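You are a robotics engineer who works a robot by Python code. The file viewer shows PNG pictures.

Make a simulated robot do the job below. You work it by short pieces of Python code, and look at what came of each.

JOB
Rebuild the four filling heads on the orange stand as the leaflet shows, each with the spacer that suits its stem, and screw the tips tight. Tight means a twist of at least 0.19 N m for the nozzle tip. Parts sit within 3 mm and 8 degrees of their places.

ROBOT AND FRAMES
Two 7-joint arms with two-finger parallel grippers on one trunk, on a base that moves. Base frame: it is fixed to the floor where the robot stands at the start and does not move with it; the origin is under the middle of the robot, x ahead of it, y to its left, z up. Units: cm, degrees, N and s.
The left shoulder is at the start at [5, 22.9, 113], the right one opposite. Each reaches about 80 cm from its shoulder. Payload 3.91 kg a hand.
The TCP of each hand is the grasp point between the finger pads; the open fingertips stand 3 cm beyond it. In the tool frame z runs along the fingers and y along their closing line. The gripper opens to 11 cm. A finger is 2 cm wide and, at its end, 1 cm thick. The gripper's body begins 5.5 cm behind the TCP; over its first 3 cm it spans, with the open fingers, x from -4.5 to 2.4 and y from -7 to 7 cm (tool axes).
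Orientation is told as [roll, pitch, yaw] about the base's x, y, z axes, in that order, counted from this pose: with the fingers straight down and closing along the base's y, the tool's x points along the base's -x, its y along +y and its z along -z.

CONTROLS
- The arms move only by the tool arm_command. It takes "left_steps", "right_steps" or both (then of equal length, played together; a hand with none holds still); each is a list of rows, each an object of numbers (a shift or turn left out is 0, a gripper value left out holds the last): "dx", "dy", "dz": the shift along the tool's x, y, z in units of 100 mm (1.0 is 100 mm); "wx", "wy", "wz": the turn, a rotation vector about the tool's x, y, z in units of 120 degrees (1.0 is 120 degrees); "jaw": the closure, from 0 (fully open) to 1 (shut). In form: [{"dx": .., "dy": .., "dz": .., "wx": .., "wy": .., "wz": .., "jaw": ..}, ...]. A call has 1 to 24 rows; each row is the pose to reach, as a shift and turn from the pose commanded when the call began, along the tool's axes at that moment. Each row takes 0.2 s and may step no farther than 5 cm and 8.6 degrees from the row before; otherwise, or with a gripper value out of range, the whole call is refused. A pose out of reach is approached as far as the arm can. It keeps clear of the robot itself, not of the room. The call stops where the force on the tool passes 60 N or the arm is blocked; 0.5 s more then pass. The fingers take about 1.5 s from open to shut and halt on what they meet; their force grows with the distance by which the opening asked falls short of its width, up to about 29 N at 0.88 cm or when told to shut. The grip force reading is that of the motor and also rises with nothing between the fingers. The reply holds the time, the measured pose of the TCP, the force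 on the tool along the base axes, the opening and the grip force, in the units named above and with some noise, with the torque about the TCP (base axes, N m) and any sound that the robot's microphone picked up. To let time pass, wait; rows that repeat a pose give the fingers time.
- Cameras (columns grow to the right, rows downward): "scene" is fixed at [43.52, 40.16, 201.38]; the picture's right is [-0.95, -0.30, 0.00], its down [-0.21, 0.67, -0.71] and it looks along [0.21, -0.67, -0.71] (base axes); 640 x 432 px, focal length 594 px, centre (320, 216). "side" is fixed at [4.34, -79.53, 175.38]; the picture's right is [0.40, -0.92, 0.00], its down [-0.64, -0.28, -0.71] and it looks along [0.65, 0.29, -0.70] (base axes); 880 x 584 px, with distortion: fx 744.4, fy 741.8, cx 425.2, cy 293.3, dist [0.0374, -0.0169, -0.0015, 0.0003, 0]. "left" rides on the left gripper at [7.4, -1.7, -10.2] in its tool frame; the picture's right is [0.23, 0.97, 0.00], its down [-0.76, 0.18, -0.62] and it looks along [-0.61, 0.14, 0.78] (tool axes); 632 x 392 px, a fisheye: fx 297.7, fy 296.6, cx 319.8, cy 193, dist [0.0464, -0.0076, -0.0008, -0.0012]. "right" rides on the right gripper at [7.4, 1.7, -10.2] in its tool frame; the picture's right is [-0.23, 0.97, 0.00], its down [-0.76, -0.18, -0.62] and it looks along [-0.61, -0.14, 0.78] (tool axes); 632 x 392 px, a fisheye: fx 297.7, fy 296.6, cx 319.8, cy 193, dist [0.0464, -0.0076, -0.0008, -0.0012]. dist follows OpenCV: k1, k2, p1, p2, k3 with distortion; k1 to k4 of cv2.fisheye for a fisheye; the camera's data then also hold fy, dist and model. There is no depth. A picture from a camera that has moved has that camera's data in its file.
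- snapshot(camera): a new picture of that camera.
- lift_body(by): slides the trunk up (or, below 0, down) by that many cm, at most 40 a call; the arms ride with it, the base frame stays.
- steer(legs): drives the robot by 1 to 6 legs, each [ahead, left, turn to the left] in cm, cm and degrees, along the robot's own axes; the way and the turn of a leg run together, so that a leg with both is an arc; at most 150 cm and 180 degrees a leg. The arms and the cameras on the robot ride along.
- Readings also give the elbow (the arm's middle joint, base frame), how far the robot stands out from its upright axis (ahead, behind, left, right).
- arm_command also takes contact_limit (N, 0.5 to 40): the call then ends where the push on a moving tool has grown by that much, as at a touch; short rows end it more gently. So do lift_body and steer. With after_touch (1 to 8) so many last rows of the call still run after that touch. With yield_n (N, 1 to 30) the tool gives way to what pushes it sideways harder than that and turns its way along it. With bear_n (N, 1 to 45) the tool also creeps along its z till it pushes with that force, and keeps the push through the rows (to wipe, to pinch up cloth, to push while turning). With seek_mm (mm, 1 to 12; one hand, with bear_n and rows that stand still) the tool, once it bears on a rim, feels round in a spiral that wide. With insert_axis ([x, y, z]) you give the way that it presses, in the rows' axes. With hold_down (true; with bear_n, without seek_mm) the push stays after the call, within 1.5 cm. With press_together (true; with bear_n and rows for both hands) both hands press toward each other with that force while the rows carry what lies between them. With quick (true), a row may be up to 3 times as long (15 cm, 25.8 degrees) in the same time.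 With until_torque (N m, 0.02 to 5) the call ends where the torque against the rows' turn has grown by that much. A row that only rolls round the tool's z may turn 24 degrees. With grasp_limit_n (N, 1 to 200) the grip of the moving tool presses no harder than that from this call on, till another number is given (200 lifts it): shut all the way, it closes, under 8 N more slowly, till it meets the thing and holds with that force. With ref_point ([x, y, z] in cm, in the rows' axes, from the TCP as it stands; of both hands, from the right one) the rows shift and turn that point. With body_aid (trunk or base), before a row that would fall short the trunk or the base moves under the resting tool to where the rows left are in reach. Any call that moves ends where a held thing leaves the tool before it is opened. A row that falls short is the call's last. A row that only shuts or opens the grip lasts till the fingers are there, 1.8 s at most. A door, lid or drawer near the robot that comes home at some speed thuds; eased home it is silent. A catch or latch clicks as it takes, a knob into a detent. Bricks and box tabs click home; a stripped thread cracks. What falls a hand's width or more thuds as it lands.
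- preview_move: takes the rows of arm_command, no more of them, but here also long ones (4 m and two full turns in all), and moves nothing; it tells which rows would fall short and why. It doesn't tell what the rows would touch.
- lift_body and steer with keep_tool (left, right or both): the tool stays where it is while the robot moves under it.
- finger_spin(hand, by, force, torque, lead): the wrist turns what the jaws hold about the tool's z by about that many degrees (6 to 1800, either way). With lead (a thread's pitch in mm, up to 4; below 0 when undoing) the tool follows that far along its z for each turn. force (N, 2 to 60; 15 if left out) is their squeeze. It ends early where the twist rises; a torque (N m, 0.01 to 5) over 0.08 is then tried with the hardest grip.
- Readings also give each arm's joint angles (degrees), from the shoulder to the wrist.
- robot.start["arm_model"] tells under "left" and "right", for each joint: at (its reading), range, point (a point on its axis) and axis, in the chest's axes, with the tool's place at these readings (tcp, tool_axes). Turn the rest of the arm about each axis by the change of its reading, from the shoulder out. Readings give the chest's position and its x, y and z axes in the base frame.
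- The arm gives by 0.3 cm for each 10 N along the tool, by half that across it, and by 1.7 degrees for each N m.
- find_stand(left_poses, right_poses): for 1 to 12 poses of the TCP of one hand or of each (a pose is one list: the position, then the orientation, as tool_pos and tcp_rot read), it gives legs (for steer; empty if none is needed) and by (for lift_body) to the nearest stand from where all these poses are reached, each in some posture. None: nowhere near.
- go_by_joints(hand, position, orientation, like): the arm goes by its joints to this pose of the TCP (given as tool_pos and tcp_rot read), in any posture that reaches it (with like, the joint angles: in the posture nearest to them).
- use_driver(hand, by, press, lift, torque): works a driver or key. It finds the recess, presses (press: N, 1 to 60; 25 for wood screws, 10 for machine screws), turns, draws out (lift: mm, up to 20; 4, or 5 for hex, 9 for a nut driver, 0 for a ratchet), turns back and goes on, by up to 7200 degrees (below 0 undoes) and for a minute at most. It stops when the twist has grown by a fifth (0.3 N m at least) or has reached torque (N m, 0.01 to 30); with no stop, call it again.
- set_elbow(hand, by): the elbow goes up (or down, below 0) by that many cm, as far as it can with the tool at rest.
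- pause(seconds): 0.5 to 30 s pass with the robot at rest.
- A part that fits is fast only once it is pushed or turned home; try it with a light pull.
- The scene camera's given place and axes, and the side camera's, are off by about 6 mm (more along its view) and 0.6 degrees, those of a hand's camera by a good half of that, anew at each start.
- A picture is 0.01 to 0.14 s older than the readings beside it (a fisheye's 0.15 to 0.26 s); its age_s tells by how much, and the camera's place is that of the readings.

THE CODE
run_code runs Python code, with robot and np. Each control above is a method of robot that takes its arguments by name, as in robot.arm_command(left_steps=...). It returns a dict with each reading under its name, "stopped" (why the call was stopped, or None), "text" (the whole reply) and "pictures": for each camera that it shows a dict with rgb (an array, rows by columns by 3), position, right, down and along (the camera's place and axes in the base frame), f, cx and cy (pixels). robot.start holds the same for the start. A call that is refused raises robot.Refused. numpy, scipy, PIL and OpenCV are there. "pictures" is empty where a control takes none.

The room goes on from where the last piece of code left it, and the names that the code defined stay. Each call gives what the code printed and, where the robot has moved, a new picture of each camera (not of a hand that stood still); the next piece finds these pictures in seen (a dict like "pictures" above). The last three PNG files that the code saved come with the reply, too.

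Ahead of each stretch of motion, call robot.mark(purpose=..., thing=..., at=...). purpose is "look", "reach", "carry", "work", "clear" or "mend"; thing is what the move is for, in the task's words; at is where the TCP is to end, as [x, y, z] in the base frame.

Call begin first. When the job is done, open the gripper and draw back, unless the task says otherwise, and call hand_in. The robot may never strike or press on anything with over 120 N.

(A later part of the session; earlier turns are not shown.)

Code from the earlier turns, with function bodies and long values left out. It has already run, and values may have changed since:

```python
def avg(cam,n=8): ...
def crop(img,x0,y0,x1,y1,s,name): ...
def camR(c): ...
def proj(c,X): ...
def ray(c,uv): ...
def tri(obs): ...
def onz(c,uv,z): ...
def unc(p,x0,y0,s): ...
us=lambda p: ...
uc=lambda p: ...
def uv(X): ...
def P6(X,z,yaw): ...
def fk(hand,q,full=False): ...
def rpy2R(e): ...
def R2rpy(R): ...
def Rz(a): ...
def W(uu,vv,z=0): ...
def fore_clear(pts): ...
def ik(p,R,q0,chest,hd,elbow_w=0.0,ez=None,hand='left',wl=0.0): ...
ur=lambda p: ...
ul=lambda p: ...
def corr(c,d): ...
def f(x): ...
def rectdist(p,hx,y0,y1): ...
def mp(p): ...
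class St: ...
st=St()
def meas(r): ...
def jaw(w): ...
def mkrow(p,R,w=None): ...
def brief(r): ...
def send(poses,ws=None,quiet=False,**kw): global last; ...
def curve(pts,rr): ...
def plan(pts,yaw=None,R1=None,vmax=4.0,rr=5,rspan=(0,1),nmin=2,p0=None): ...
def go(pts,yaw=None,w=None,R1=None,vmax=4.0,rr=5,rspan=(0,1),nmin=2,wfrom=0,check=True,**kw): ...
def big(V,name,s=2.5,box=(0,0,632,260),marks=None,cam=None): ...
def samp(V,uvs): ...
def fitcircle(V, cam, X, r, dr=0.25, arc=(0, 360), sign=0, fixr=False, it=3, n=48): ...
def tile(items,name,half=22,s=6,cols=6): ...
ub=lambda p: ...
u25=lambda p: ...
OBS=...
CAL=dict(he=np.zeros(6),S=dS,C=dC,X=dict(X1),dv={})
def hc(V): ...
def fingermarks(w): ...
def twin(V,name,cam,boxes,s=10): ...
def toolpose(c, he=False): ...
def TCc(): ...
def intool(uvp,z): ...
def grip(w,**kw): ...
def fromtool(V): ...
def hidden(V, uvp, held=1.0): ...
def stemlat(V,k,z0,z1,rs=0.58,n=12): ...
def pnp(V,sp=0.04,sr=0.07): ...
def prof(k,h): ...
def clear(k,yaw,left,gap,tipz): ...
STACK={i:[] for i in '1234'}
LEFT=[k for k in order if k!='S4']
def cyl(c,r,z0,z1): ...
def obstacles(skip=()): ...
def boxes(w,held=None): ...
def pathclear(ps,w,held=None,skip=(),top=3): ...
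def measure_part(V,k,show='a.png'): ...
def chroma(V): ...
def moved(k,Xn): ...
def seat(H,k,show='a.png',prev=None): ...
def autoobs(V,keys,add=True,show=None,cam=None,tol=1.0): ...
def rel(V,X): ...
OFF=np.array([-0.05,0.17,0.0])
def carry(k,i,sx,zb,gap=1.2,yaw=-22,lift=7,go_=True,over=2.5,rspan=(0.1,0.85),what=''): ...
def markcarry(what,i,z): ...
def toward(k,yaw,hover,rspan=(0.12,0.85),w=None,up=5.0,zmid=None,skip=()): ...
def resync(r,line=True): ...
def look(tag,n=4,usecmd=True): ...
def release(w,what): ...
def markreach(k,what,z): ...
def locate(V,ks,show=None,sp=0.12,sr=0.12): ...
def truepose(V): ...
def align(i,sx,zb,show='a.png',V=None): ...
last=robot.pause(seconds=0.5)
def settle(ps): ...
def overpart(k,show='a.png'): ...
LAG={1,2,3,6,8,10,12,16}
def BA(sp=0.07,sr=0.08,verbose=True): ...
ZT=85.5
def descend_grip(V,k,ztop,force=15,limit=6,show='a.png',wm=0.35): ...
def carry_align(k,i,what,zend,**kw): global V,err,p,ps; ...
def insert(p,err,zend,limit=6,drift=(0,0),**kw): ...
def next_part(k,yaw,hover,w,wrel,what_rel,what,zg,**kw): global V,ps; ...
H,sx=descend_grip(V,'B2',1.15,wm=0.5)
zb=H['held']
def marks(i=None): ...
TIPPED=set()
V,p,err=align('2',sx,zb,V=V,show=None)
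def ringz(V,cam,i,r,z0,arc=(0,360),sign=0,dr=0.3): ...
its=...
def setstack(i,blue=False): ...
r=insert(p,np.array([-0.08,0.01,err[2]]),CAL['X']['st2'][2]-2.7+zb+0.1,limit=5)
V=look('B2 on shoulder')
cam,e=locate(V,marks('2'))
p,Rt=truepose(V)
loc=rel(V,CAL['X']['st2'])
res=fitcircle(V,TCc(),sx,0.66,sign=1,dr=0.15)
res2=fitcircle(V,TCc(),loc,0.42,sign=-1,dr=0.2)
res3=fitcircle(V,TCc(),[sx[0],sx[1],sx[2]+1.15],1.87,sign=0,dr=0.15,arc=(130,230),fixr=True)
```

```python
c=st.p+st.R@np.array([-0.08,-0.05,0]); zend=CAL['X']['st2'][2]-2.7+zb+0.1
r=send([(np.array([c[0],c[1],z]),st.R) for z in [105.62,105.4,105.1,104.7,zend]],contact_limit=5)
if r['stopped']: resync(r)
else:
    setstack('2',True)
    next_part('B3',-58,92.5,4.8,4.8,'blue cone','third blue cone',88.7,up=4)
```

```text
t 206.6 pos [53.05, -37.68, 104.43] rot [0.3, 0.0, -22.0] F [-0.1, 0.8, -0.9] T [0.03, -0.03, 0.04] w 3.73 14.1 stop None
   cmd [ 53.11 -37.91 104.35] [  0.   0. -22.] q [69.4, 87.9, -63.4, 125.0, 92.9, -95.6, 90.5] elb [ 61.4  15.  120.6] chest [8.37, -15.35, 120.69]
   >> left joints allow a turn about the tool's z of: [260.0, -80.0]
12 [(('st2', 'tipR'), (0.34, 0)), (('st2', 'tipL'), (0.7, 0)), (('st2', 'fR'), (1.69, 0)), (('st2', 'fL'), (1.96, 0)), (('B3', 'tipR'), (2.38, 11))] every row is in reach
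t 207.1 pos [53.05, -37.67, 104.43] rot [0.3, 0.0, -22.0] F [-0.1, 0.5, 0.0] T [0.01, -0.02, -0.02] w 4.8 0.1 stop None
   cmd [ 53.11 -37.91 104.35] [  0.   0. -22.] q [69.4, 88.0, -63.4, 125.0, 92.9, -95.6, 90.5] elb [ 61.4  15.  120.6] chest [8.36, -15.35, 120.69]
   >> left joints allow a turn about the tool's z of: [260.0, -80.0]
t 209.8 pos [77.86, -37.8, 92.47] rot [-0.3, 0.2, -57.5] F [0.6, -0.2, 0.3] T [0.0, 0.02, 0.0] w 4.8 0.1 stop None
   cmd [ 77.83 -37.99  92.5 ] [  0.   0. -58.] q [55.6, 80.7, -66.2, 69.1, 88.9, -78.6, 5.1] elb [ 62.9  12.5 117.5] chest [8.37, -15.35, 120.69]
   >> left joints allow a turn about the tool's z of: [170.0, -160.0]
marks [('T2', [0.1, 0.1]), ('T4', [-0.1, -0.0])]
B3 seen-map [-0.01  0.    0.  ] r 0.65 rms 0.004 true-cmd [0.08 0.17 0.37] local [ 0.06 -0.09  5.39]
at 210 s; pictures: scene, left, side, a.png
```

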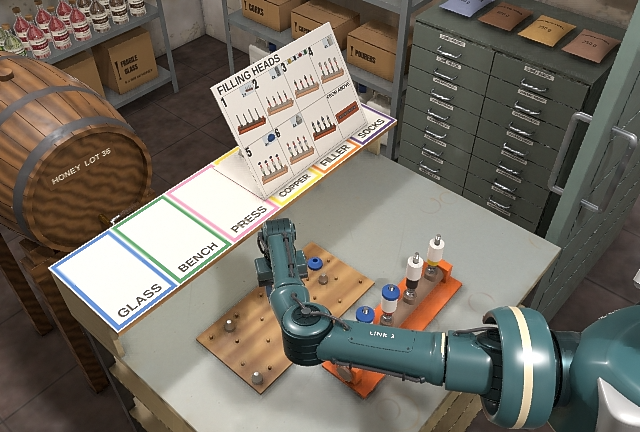

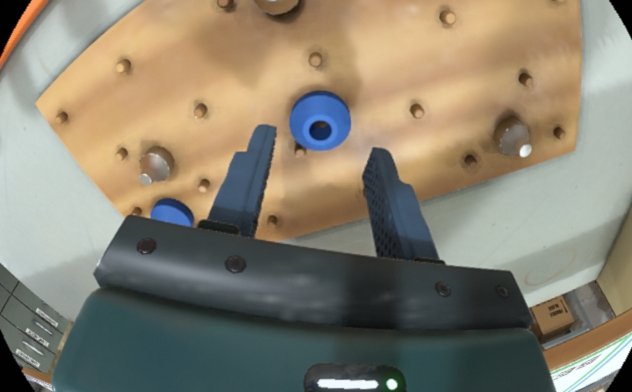

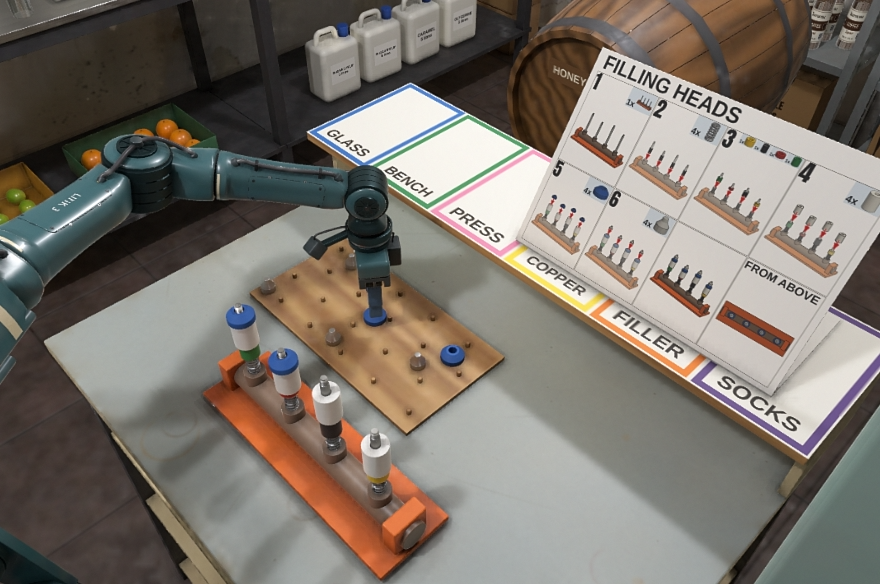

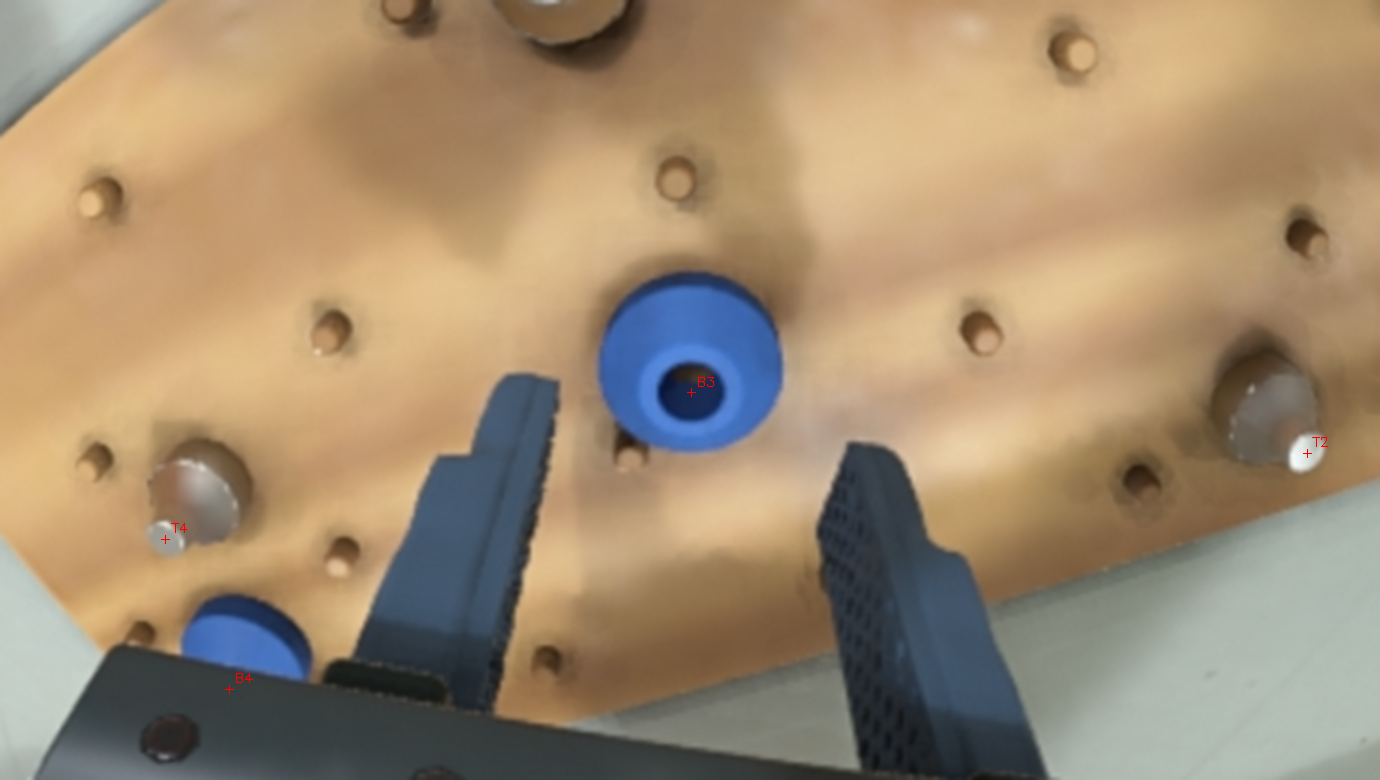

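```python
def settle(ps):
    a,b=ps[-2][0],ps[-1][0]
    return ps[:-1]+[(b+(a-b)*0.2,ps[-1][1]),ps[-1],ps[-1]]
def descend_grip(V,k,ztop,force=15,limit=6,show='a.png',wm=0.4):
    OBS.append((V['i'],k,V['res']['uv'],V['sg'])); LAG.add(V['i']); BA(verbose=False)
    p,Rt=truepose(V); cam=corr(V,CAL['he']+CAL['dv'][V['i']]); X=onz(cam,V['res']['uv'],CAL['X'][k][2])
    tgt=X-Rt@np.array([0,0,ztop]); off=wm*(p-st.p)+(1-wm)*OFF; off[2]=0.03; c=tgt-off
    print('local',np.round(Rt.T@(X-p),2),'true-cmd',np.round(p-st.p,2))
    r=go([[c[0],c[1],st.p[2]-1.0],c],vmax=1.5,rr=1,contact_limit=limit,check=False,quiet=True)
    if r['stopped']: brief(r); resync(r); return None,None
    r=grip(0,grasp_limit_n=force)
    LEFT.remove(k); H=look(k+' held'); H['held']=H['tp'][2]-ZT
    cam,e=locate(H,marks())
    p,Rt=truepose(H); print('marks',e,'true-cmd',np.round(p-st.p,2))
    H['ztop']=p[2]-CAL['X'][k][2]; H['held']=p[2]-ZT
    return H,seat(H,k,show=show)
ZT=85.47
H,sx=descend_grip(V,'B3',1.2)
zb=H['held']
if abs(sx[0])<0.3 and 3.4<last['left_grip_width']<4.0: carry_align('B3','3','blue cone onto the third stem',106.8,lift=10)
```

```text
local [ 0.07 -0.09  5.38] true-cmd [0.09 0.16 0.37]
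t 212.7 pos [77.64, -37.65, 88.84] rot [0.1, 0.0, -58.0] F [0.3, 0.1, 2.9] T [0.03, -0.02, -0.02] w 3.68 14.3 stop None
   cmd [ 77.78 -37.99  88.65] [  0.   0. -58.] q [57.9, 79.3, -75.2, 67.2, 91.2, -72.3, 4.5] elb [ 62.8  11.7 116.8] chest [8.33, -15.27, 120.47]
   >> left joints allow a turn about the tool's z of: [170.0, -160.0]
marks [('T2', [-0.1, -0.0])] true-cmd [-0.12  0.22  0.08]
seat B3 [-0.081 -0.018  1.247] r 0.66 rms 0.003 bottom at 3.26
14 [(('pegs', 'held'), (0.0, 0)), (('st3', 'held'), (1.2, 13)), (('pegs', 'tipL'), (1.36, 0)), (('st3', 'tipR'), (1.84, 13))] every row is in reach
t 216.0 pos [49.8, -45.88, 110.63] rot [-0.2, -0.1, -21.7] F [-0.2, 0.1, -1.3] T [0.03, 0.01, -0.01] w 3.68 14.0 stop None
   cmd [ 49.71 -46.16 110.6 ] [  0.   0. -22.] q [79.3, 67.0, -60.6, 112.4, 93.7, -109.4, 98.6] elb [ 65.2   4.8 119.2] chest [8.5, -15.25, 120.94]
   >> left joints allow a turn about the tool's z of: [270.0, -70.0]
marks [('T1', [-0.0, 0.1]), ('st1', [0.0, -0.0]), ('st4', [-0.0, -0.0])]
true-cmd [-0.02  0.18  0.03] rot [ -0.21  -0.08 -21.74] stem-part [-0.03 -0.   -1.23] edge check None
seat now [-0.087 -0.023  1.247]
at 216 s; pictures: scene, left, side, a.png, b.png
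```

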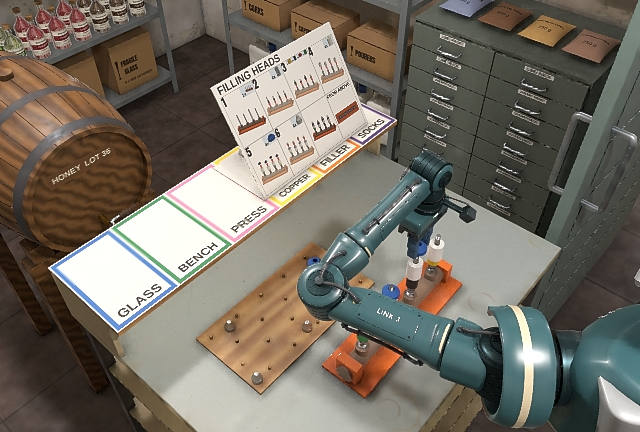

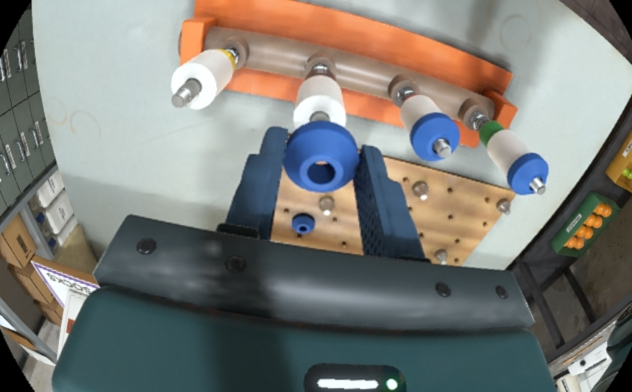

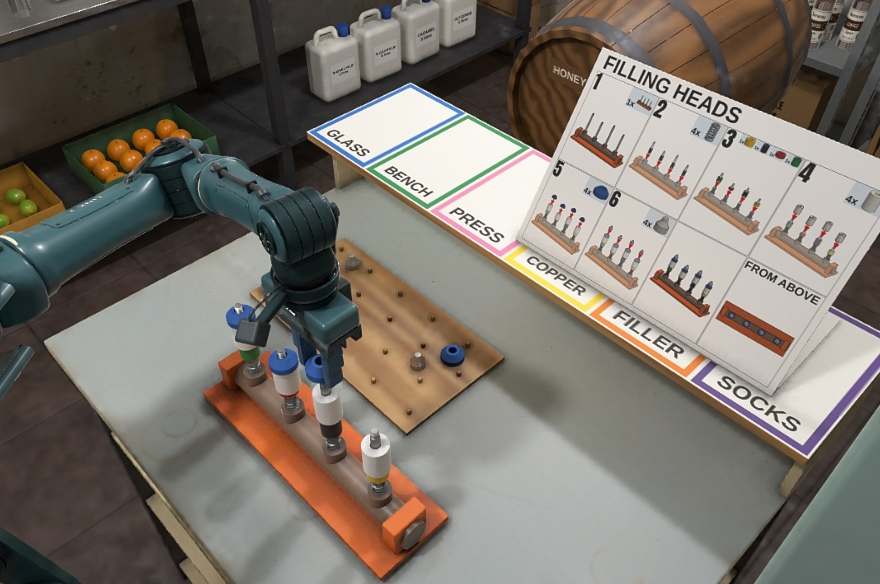

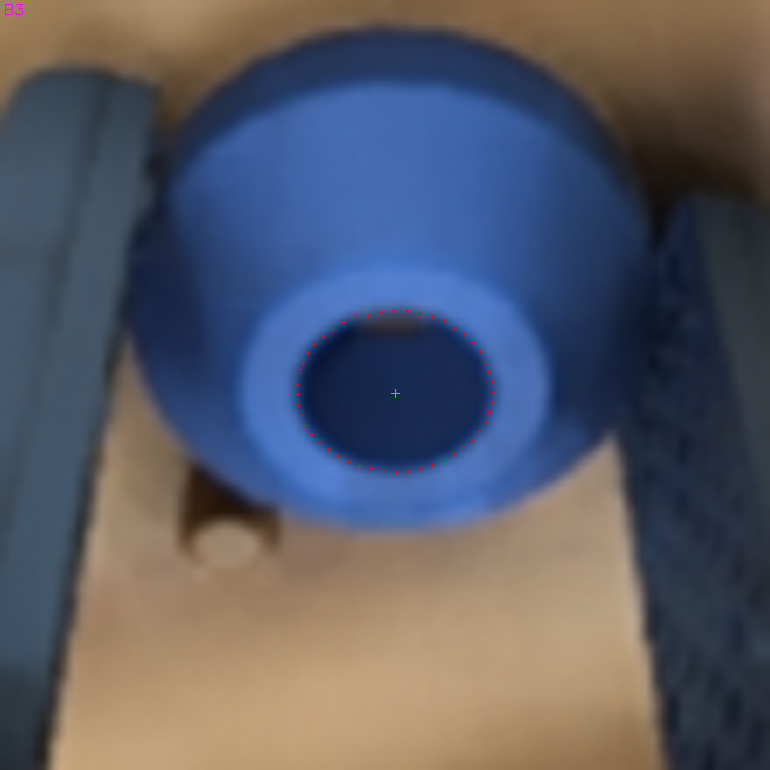

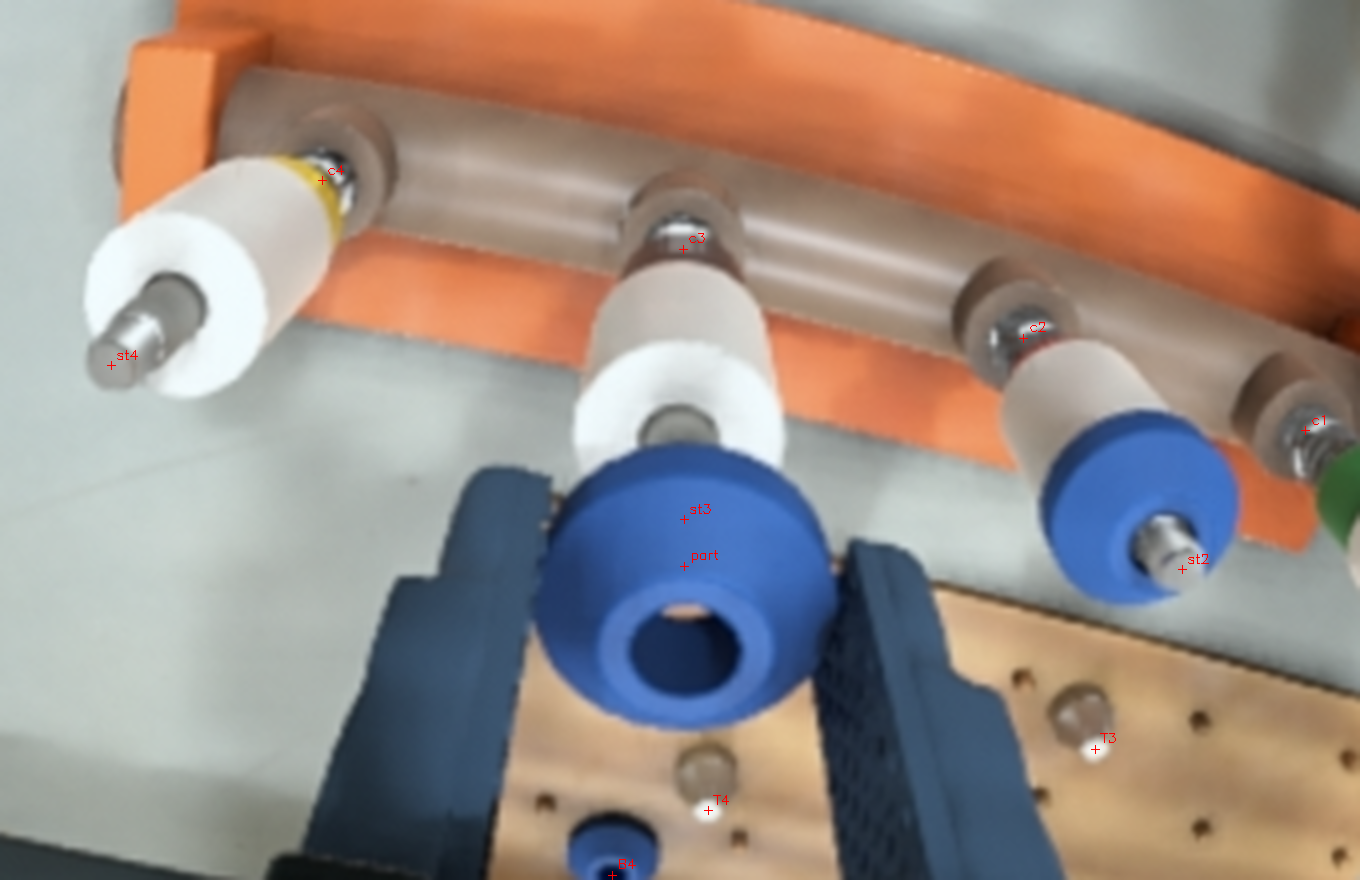

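```python
r=insert(p,np.array([-0.04,-0.03,err[2]]),CAL['X']['st3'][2]-2.7+zb+0.1,limit=5)
if not r['stopped']:
    setstack('3',True)
    next_part('B4',-2,92.5,4.8,4.8,'blue cone','last blue cone',88.7,up=4)
```

```text
t 217.9 pos [49.58, -46.0, 108.03] rot [-0.2, 0.0, -21.9] F [-0.2, -0.2, -0.4] T [0.02, 0.01, 0.02] w 3.68 13.1 stop stopped in row 7 (left hand): the force on the tool changed by as much as was asked; the commanded pose now lies on the row's line, as far along as the tool got
   cmd [ 49.67 -46.19 106.77] [  0.   0. -22.] q [81.1, 68.2, -66.5, 113.1, 93.0, -105.1, 98.1] elb [ 65.3   5.  119.1] chest [8.4, -15.3, 120.37]
   >> left joints allow a turn about the tool's z of: [270.0, -70.0]
   >> stopped in row 7 (left hand): the force on the tool changed by as much as was asked; the commanded pose now lies on the row's line, as far along as the tool got
   resync [ 49.67 -46.19 108.03]
at 218 s; pictures: scene, left, side
```

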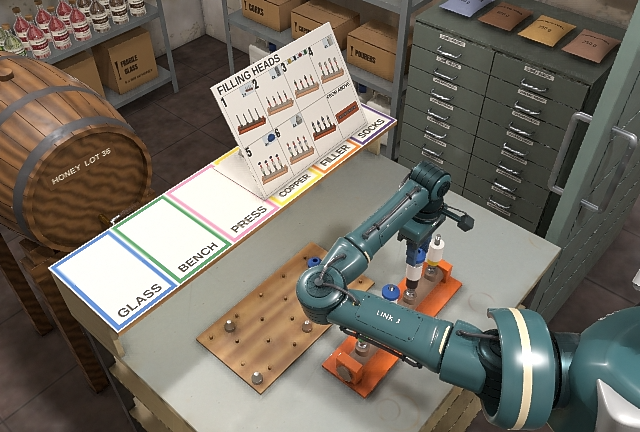

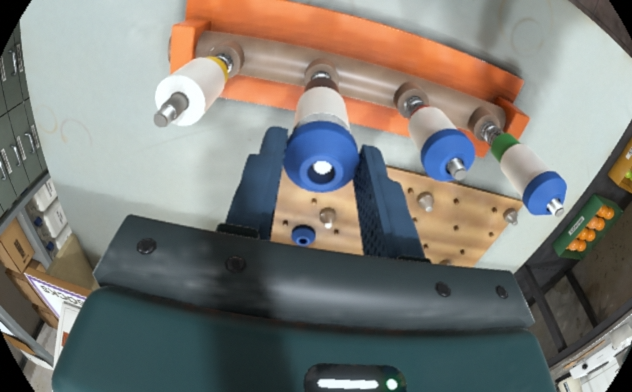

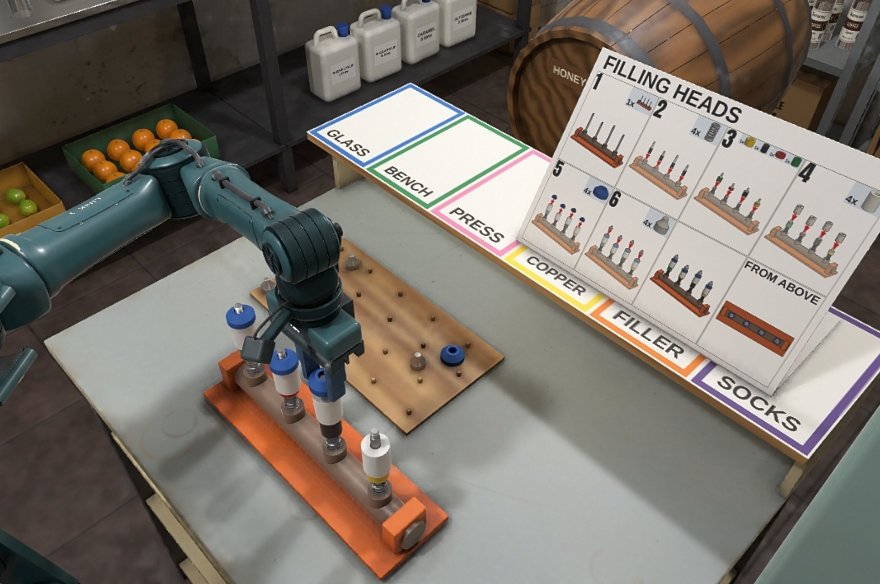

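```python
def inbore(i):
    V=look('on shoulder '+i); V['held']=zb
    cam,e=locate(V,marks(i)); p,Rt=truepose(V); print(e,np.round(p-st.p,2),np.round(R2rpy(Rt),2))
    loc=rel(V,CAL['X']['st'+i]); print('stem top local',np.round(loc,2))
    res=fitcircle(V,TCc(),sx,0.66,sign=1,dr=0.15,arc=(70,290),fixr=True); print('seat now',np.round(res['X'],3),res['r'],'was',np.round(sx,3))
    res2=fitcircle(V,TCc(),loc,0.43,sign=-1,dr=0.2,arc=(60,300),fixr=True); print('top',np.round(res2['X'],3),res2['r'])
    tile([(V,TCc(),'hole',res),(V,TCc(),'top',res2)],'a.png',half=48,s=8,cols=2)
    return V
V=inbore('3')
```

```text
[('T1', [0.0, 0.2]), ('st1', [-0.4, -0.0]), ('st2', [0.3, -0.4]), ('st4', [-0.1, 0.2])] [-0.04  0.15 -0.02] [ -0.21  -0.03 -21.87]
stem top local [-0.09  0.05  1.87]
seat now [-0.091 -0.02   1.247] 0.66 was [-0.081 -0.018  1.247]
top [-0.126  0.054  1.87 ] 0.43
at 218 s; pictures: a.png
```

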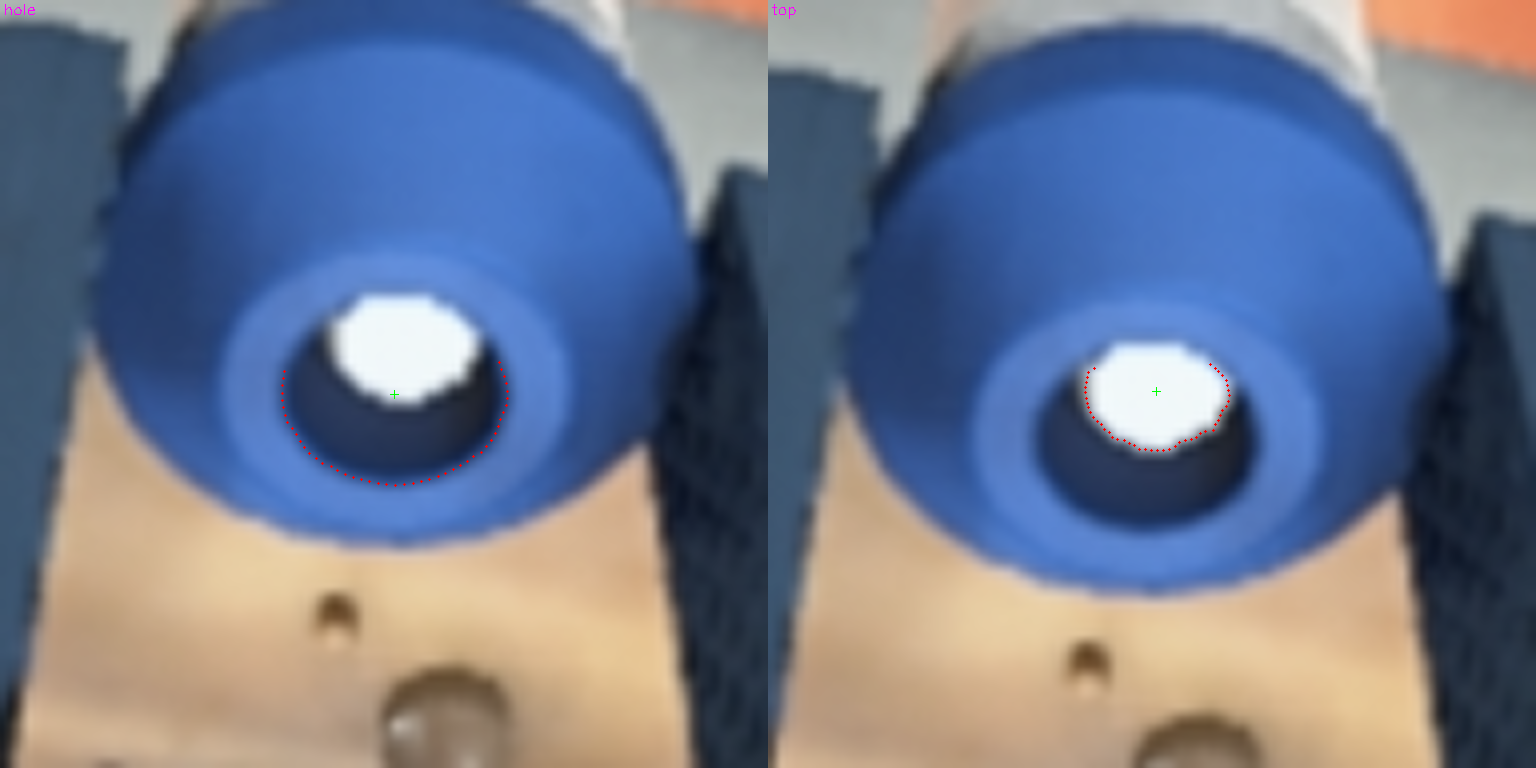

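```python
c=st.p+st.R@np.array([-0.02,0.07,0]); zend=CAL['X']['st3'][2]-2.7+zb+0.1; z0=st.p[2]
r=send([(np.array([c[0],c[1],z]),st.R) for z in [z0,z0-.2,z0-.5,z0-.9,zend]],contact_limit=5)
if r['stopped']: resync(r)
else:
    setstack('3',True)
    next_part('B4',-2,92.5,4.8,4.8,'blue cone','last blue cone',88.7,up=4)
```

```text
t 219.3 pos [49.73, -46.03, 106.91] rot [-0.3, 0.1, -21.9] F [-1.6, -1.6, 0.8] T [-0.03, 0.05, 0.01] w 3.68 13.7 stop None
   cmd [ 49.72 -46.13 106.8 ] [  0.   0. -22.] q [79.6, 68.9, -67.0, 113.6, 92.0, -103.4, 97.7] elb [ 65.3   5.5 118.6] chest [8.36, -15.31, 120.38]
   >> left joints allow a turn about the tool's z of: [270.0, -70.0]
13 [(('st3', 'tipR'), (0.43, 0)), (('st3', 'tipL'), (0.61, 0)), (('st3', 'fR'), (1.76, 0)), (('st3', 'fL'), (1.9, 0)), (('B4', 'tipR'), (2.34, 12))] every row is in reach
t 219.8 pos [49.8, -45.81, 106.75] rot [-0.3, 0.1, -21.9] F [-0.3, -0.6, 0.3] T [-0.03, -0.04, 0.03] w 4.79 0.0 stop None
   cmd [ 49.72 -46.13 106.8 ] [  0.   0. -22.] q [79.5, 69.2, -67.0, 113.8, 91.9, -103.2, 97.6] elb [ 65.1   5.4 119. ] chest [8.39, -15.3, 120.37]
   >> left joints allow a turn about the tool's z of: [270.0, -70.0]
t 223.1 pos [74.84, -52.7, 92.53] rot [-0.1, -0.3, -1.5] F [0.5, -0.4, 0.4] T [0.02, 0.03, 0.01] w 4.79 0.1 stop None
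   cmd [ 75.01 -52.92  92.5 ] [ 0.  0. -2.] q [71.6, 53.1, -69.9, 42.2, 78.8, -85.1, 61.3] elb [ 65.3  -2.3 114.5] chest [8.34, -15.27, 120.18]
   >> left joints allow a turn about the tool's z of: [230.0, -110.0]
marks [('T3', [-0.1, 0.1]), ('T4', [-0.0, -0.1])]
B4 seen-map [ 0.01 -0.    0.  ] r 0.65 rms 0.004 true-cmd [-0.05  0.06 -0.  ] local [0.02 0.12 5.01]
at 223 s; pictures: scene, left, side, a.png
```

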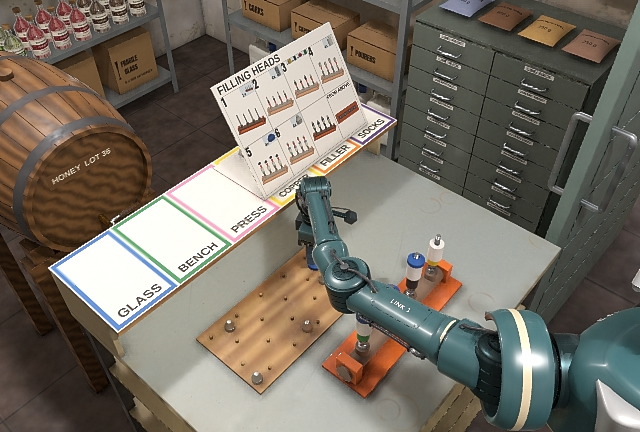

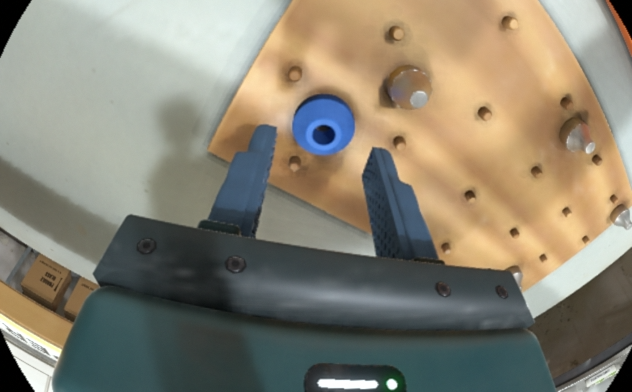

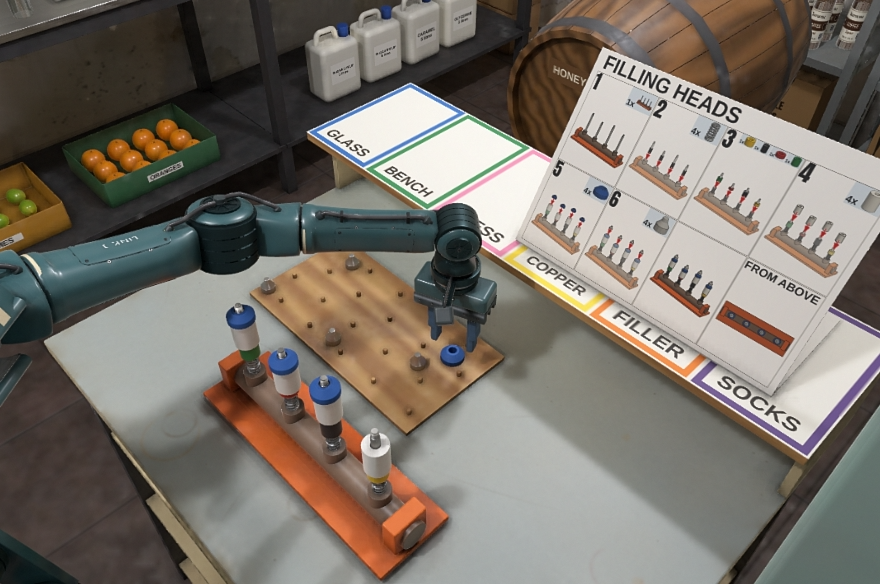

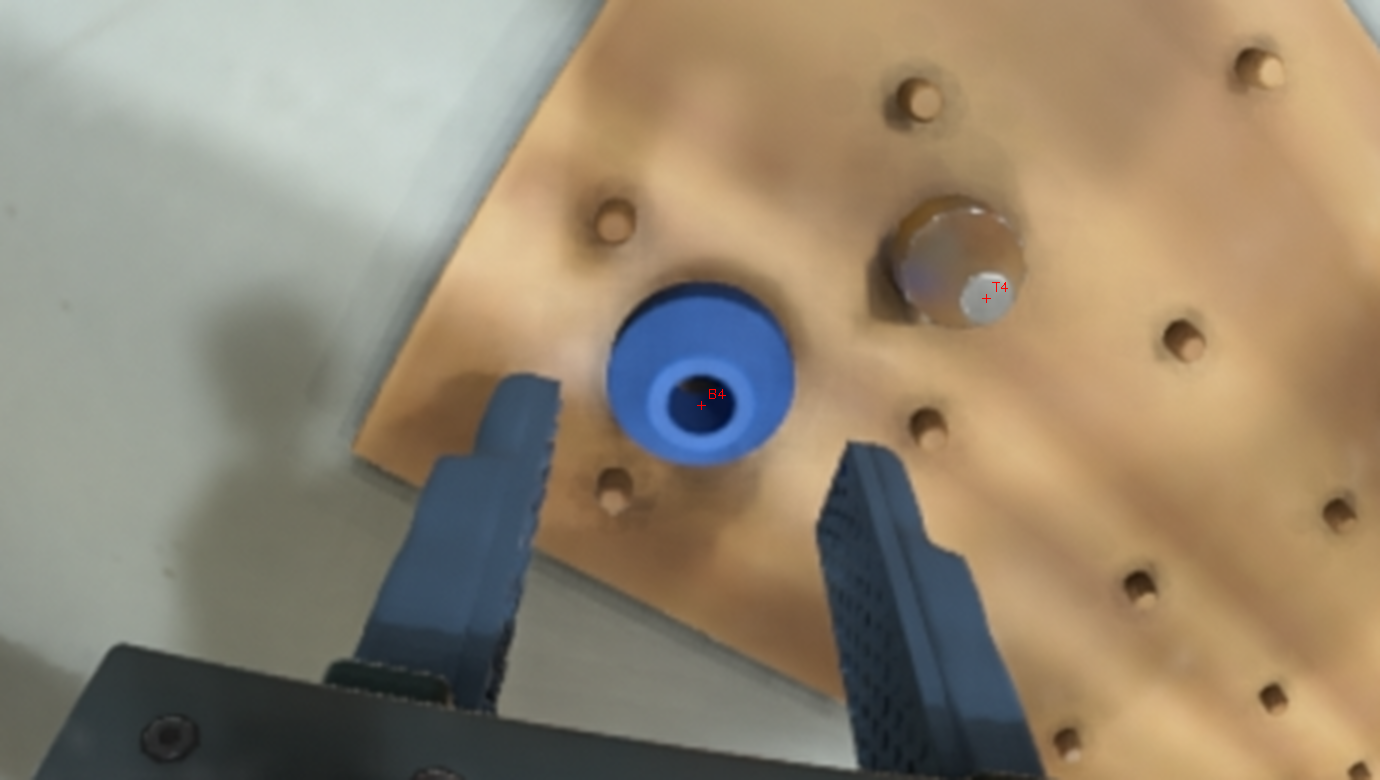

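```python
H,sx=descend_grip(V,'B4',1.2)
zb=H['held']
if abs(sx[0])<0.3 and 3.4<last['left_grip_width']<4.0: carry_align('B4','4','blue cone onto the right-hand stem',105.2,lift=9)
```

```text
local [0.02 0.12 5.  ] true-cmd [-0.05  0.07 -0.01]
t 226.0 pos [75.03, -52.62, 88.74] rot [-0.1, -0.3, -1.5] F [0.5, -0.5, 1.3] T [0.01, -0.02, -0.02] w 3.67 13.9 stop None
   cmd [ 75.01 -52.87  88.66] [ 0.  0. -2.] q [67.8, 50.9, -69.3, 38.3, 78.9, -80.9, 59.5] elb [ 64.9  -3.5 112.9] chest [8.32, -15.26, 120.19]
   >> left joints allow a turn about the tool's z of: [230.0, -110.0]
marks [('T4', [0.0, 0.0])] true-cmd [-0.03  0.18  0.09]
seat B4 [ 0.012 -0.028  1.256] r 0.66 rms 0.004 bottom at 3.27
14 [(('pegs', 'held'), (0.66, 0)), (('st4', 'held'), (1.2, 13)), (('pegs', 'tipL'), (1.45, 0)), (('st4', 'tipR'), (1.85, 13))] every row is in reach
t 229.3 pos [46.39, -54.49, 109.06] rot [0.2, 0.1, -21.7] F [-1.0, 0.1, -0.9] T [0.01, 0.02, 0.02] w 3.67 13.3 stop None
   cmd [ 46.42 -54.52 109.  ] [  0.   0. -22.] q [88.9, 51.9, -75.1, 97.2, 91.3, -104.1, 99.0] elb [ 65.9  -3.6 120.9] chest [8.31, -15.33, 120.62]
   >> left joints allow a turn about the tool's z of: [270.0, -70.0]
marks [('T1', [-0.1, 0.2]), ('T3', [0.2, 0.1]), ('st1', [-0.2, -0.5]), ('st2', [0.2, 0.1]), ('st3', [-0.0, 0.1])]
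true-cmd [0.01 0.1  0.1 ] rot [  0.22   0.07 -21.75] stem-part [-0.06  0.06 -1.3 ] edge check None
seat now [ 0.011 -0.024  1.256]
at 229 s; pictures: scene, left, side, a.png, b.png
```

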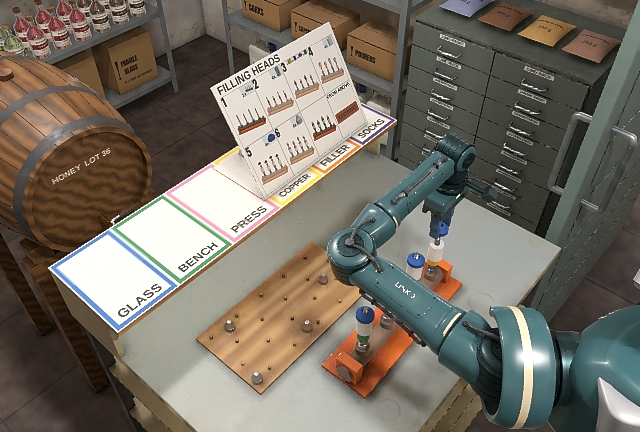

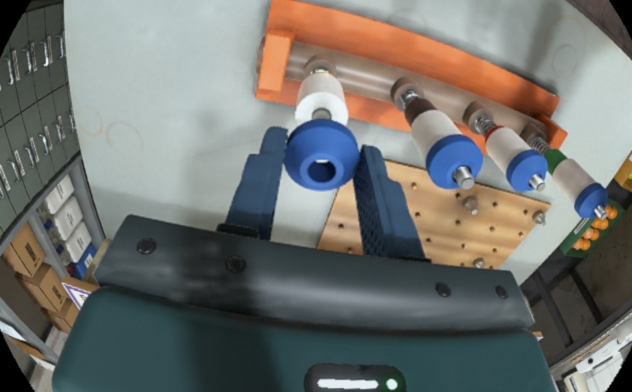

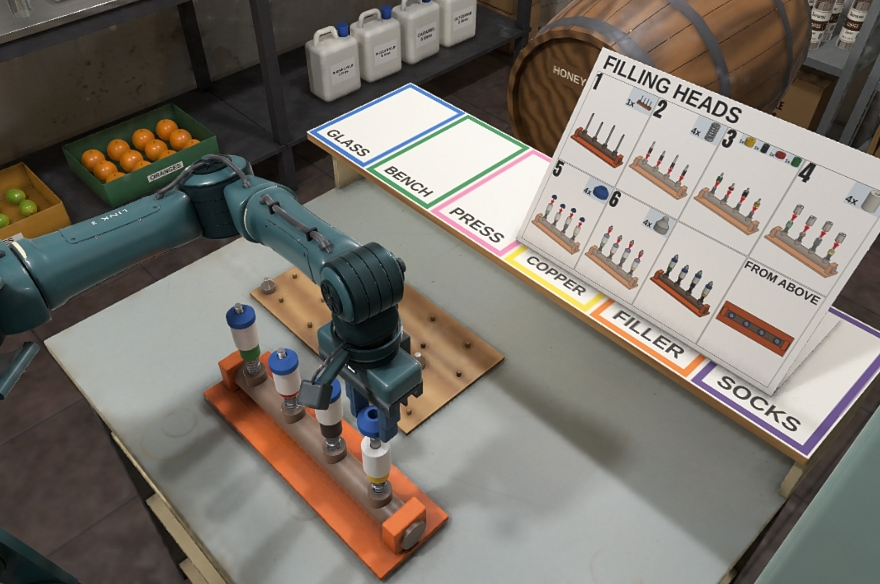

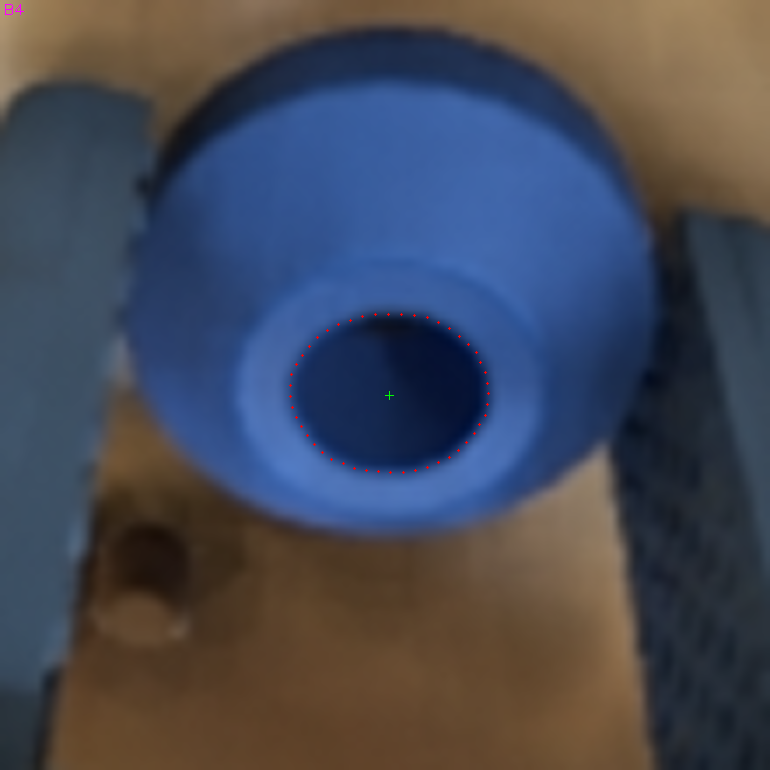

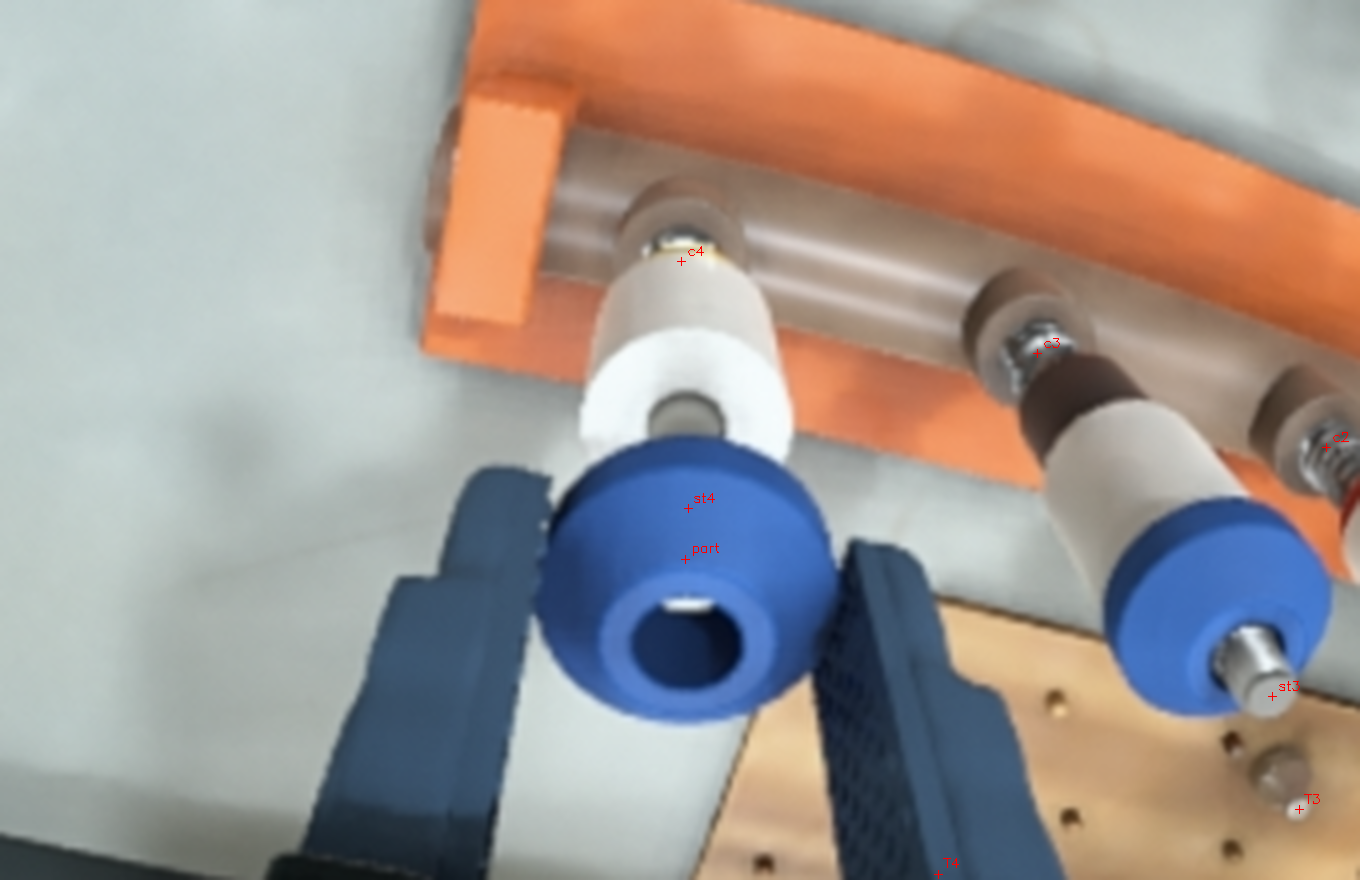

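```python
r=insert(p,np.array([-0.05,0.04,err[2]]),CAL['X']['st4'][2]-2.7+zb+0.1,limit=5)
if not r['stopped']:
    setstack('4',True)
    next_part('T4',2,93.0,3.4,4.8,'blue cone','first nozzle tip',88.7,up=4)
else: V=inbore('4')
```

```text
t 231.4 pos [46.39, -54.45, 105.22] rot [0.2, 0.2, -21.8] F [0.3, -0.5, 0.2] T [-0.03, -0.03, -0.03] w 3.67 13.3 stop None
   cmd [ 46.37 -54.48 105.17] [  0.   0. -22.] q [84.6, 52.8, -76.4, 98.6, 88.3, -99.8, 98.8] elb [ 65.9  -3.2 119.4] chest [8.3, -15.33, 120.62]
   >> left joints allow a turn about the tool's z of: [270.0, -70.0]
12 [(('st4', 'tipR'), (0.43, 0)), (('st4', 'tipL'), (0.61, 0)), (('st4', 'fR'), (1.76, 0)), (('st4', 'fL'), (1.9, 0)), (('T4', 'tipR'), (2.52, 11))] every row is in reach
t 231.9 pos [46.38, -54.42, 105.3] rot [0.2, 0.2, -21.8] F [0.4, -0.8, -0.2] T [-0.01, 0.01, -0.02] w 4.77 0.0 stop None
   cmd [ 46.37 -54.48 105.17] [  0.   0. -22.] q [84.7, 52.8, -76.3, 98.5, 88.3, -100.0, 98.8] elb [ 65.9  -3.2 119.4] chest [8.3, -15.33, 120.62]
   >> left joints allow a turn about the tool's z of: [270.0, -70.0]
t 234.8 pos [71.54, -48.44, 93.1] rot [-0.3, 0.1, 2.3] F [1.2, 0.6, 0.1] T [-0.01, -0.01, -0.01] w 3.4 0.0 stop None
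   cmd [ 71.45 -48.57  93.  ] [0. 0. 2.] q [72.7, 67.4, -80.7, 67.8, 86.6, -81.1, 77.7] elb [ 65.    5.1 116.6] chest [8.35, -15.26, 120.65]
   >> left joints allow a turn about the tool's z of: [250.0, -90.0]
marks [('T3', [0.1, 0.0])]
T4 seen-map [ 0.01 -0.05  0.  ] r 0.48 rms 0.008 true-cmd [0.02 0.13 0.13] local [0.05 0.01 4.9 ]
at 235 s; pictures: scene, left, side, a.png
```

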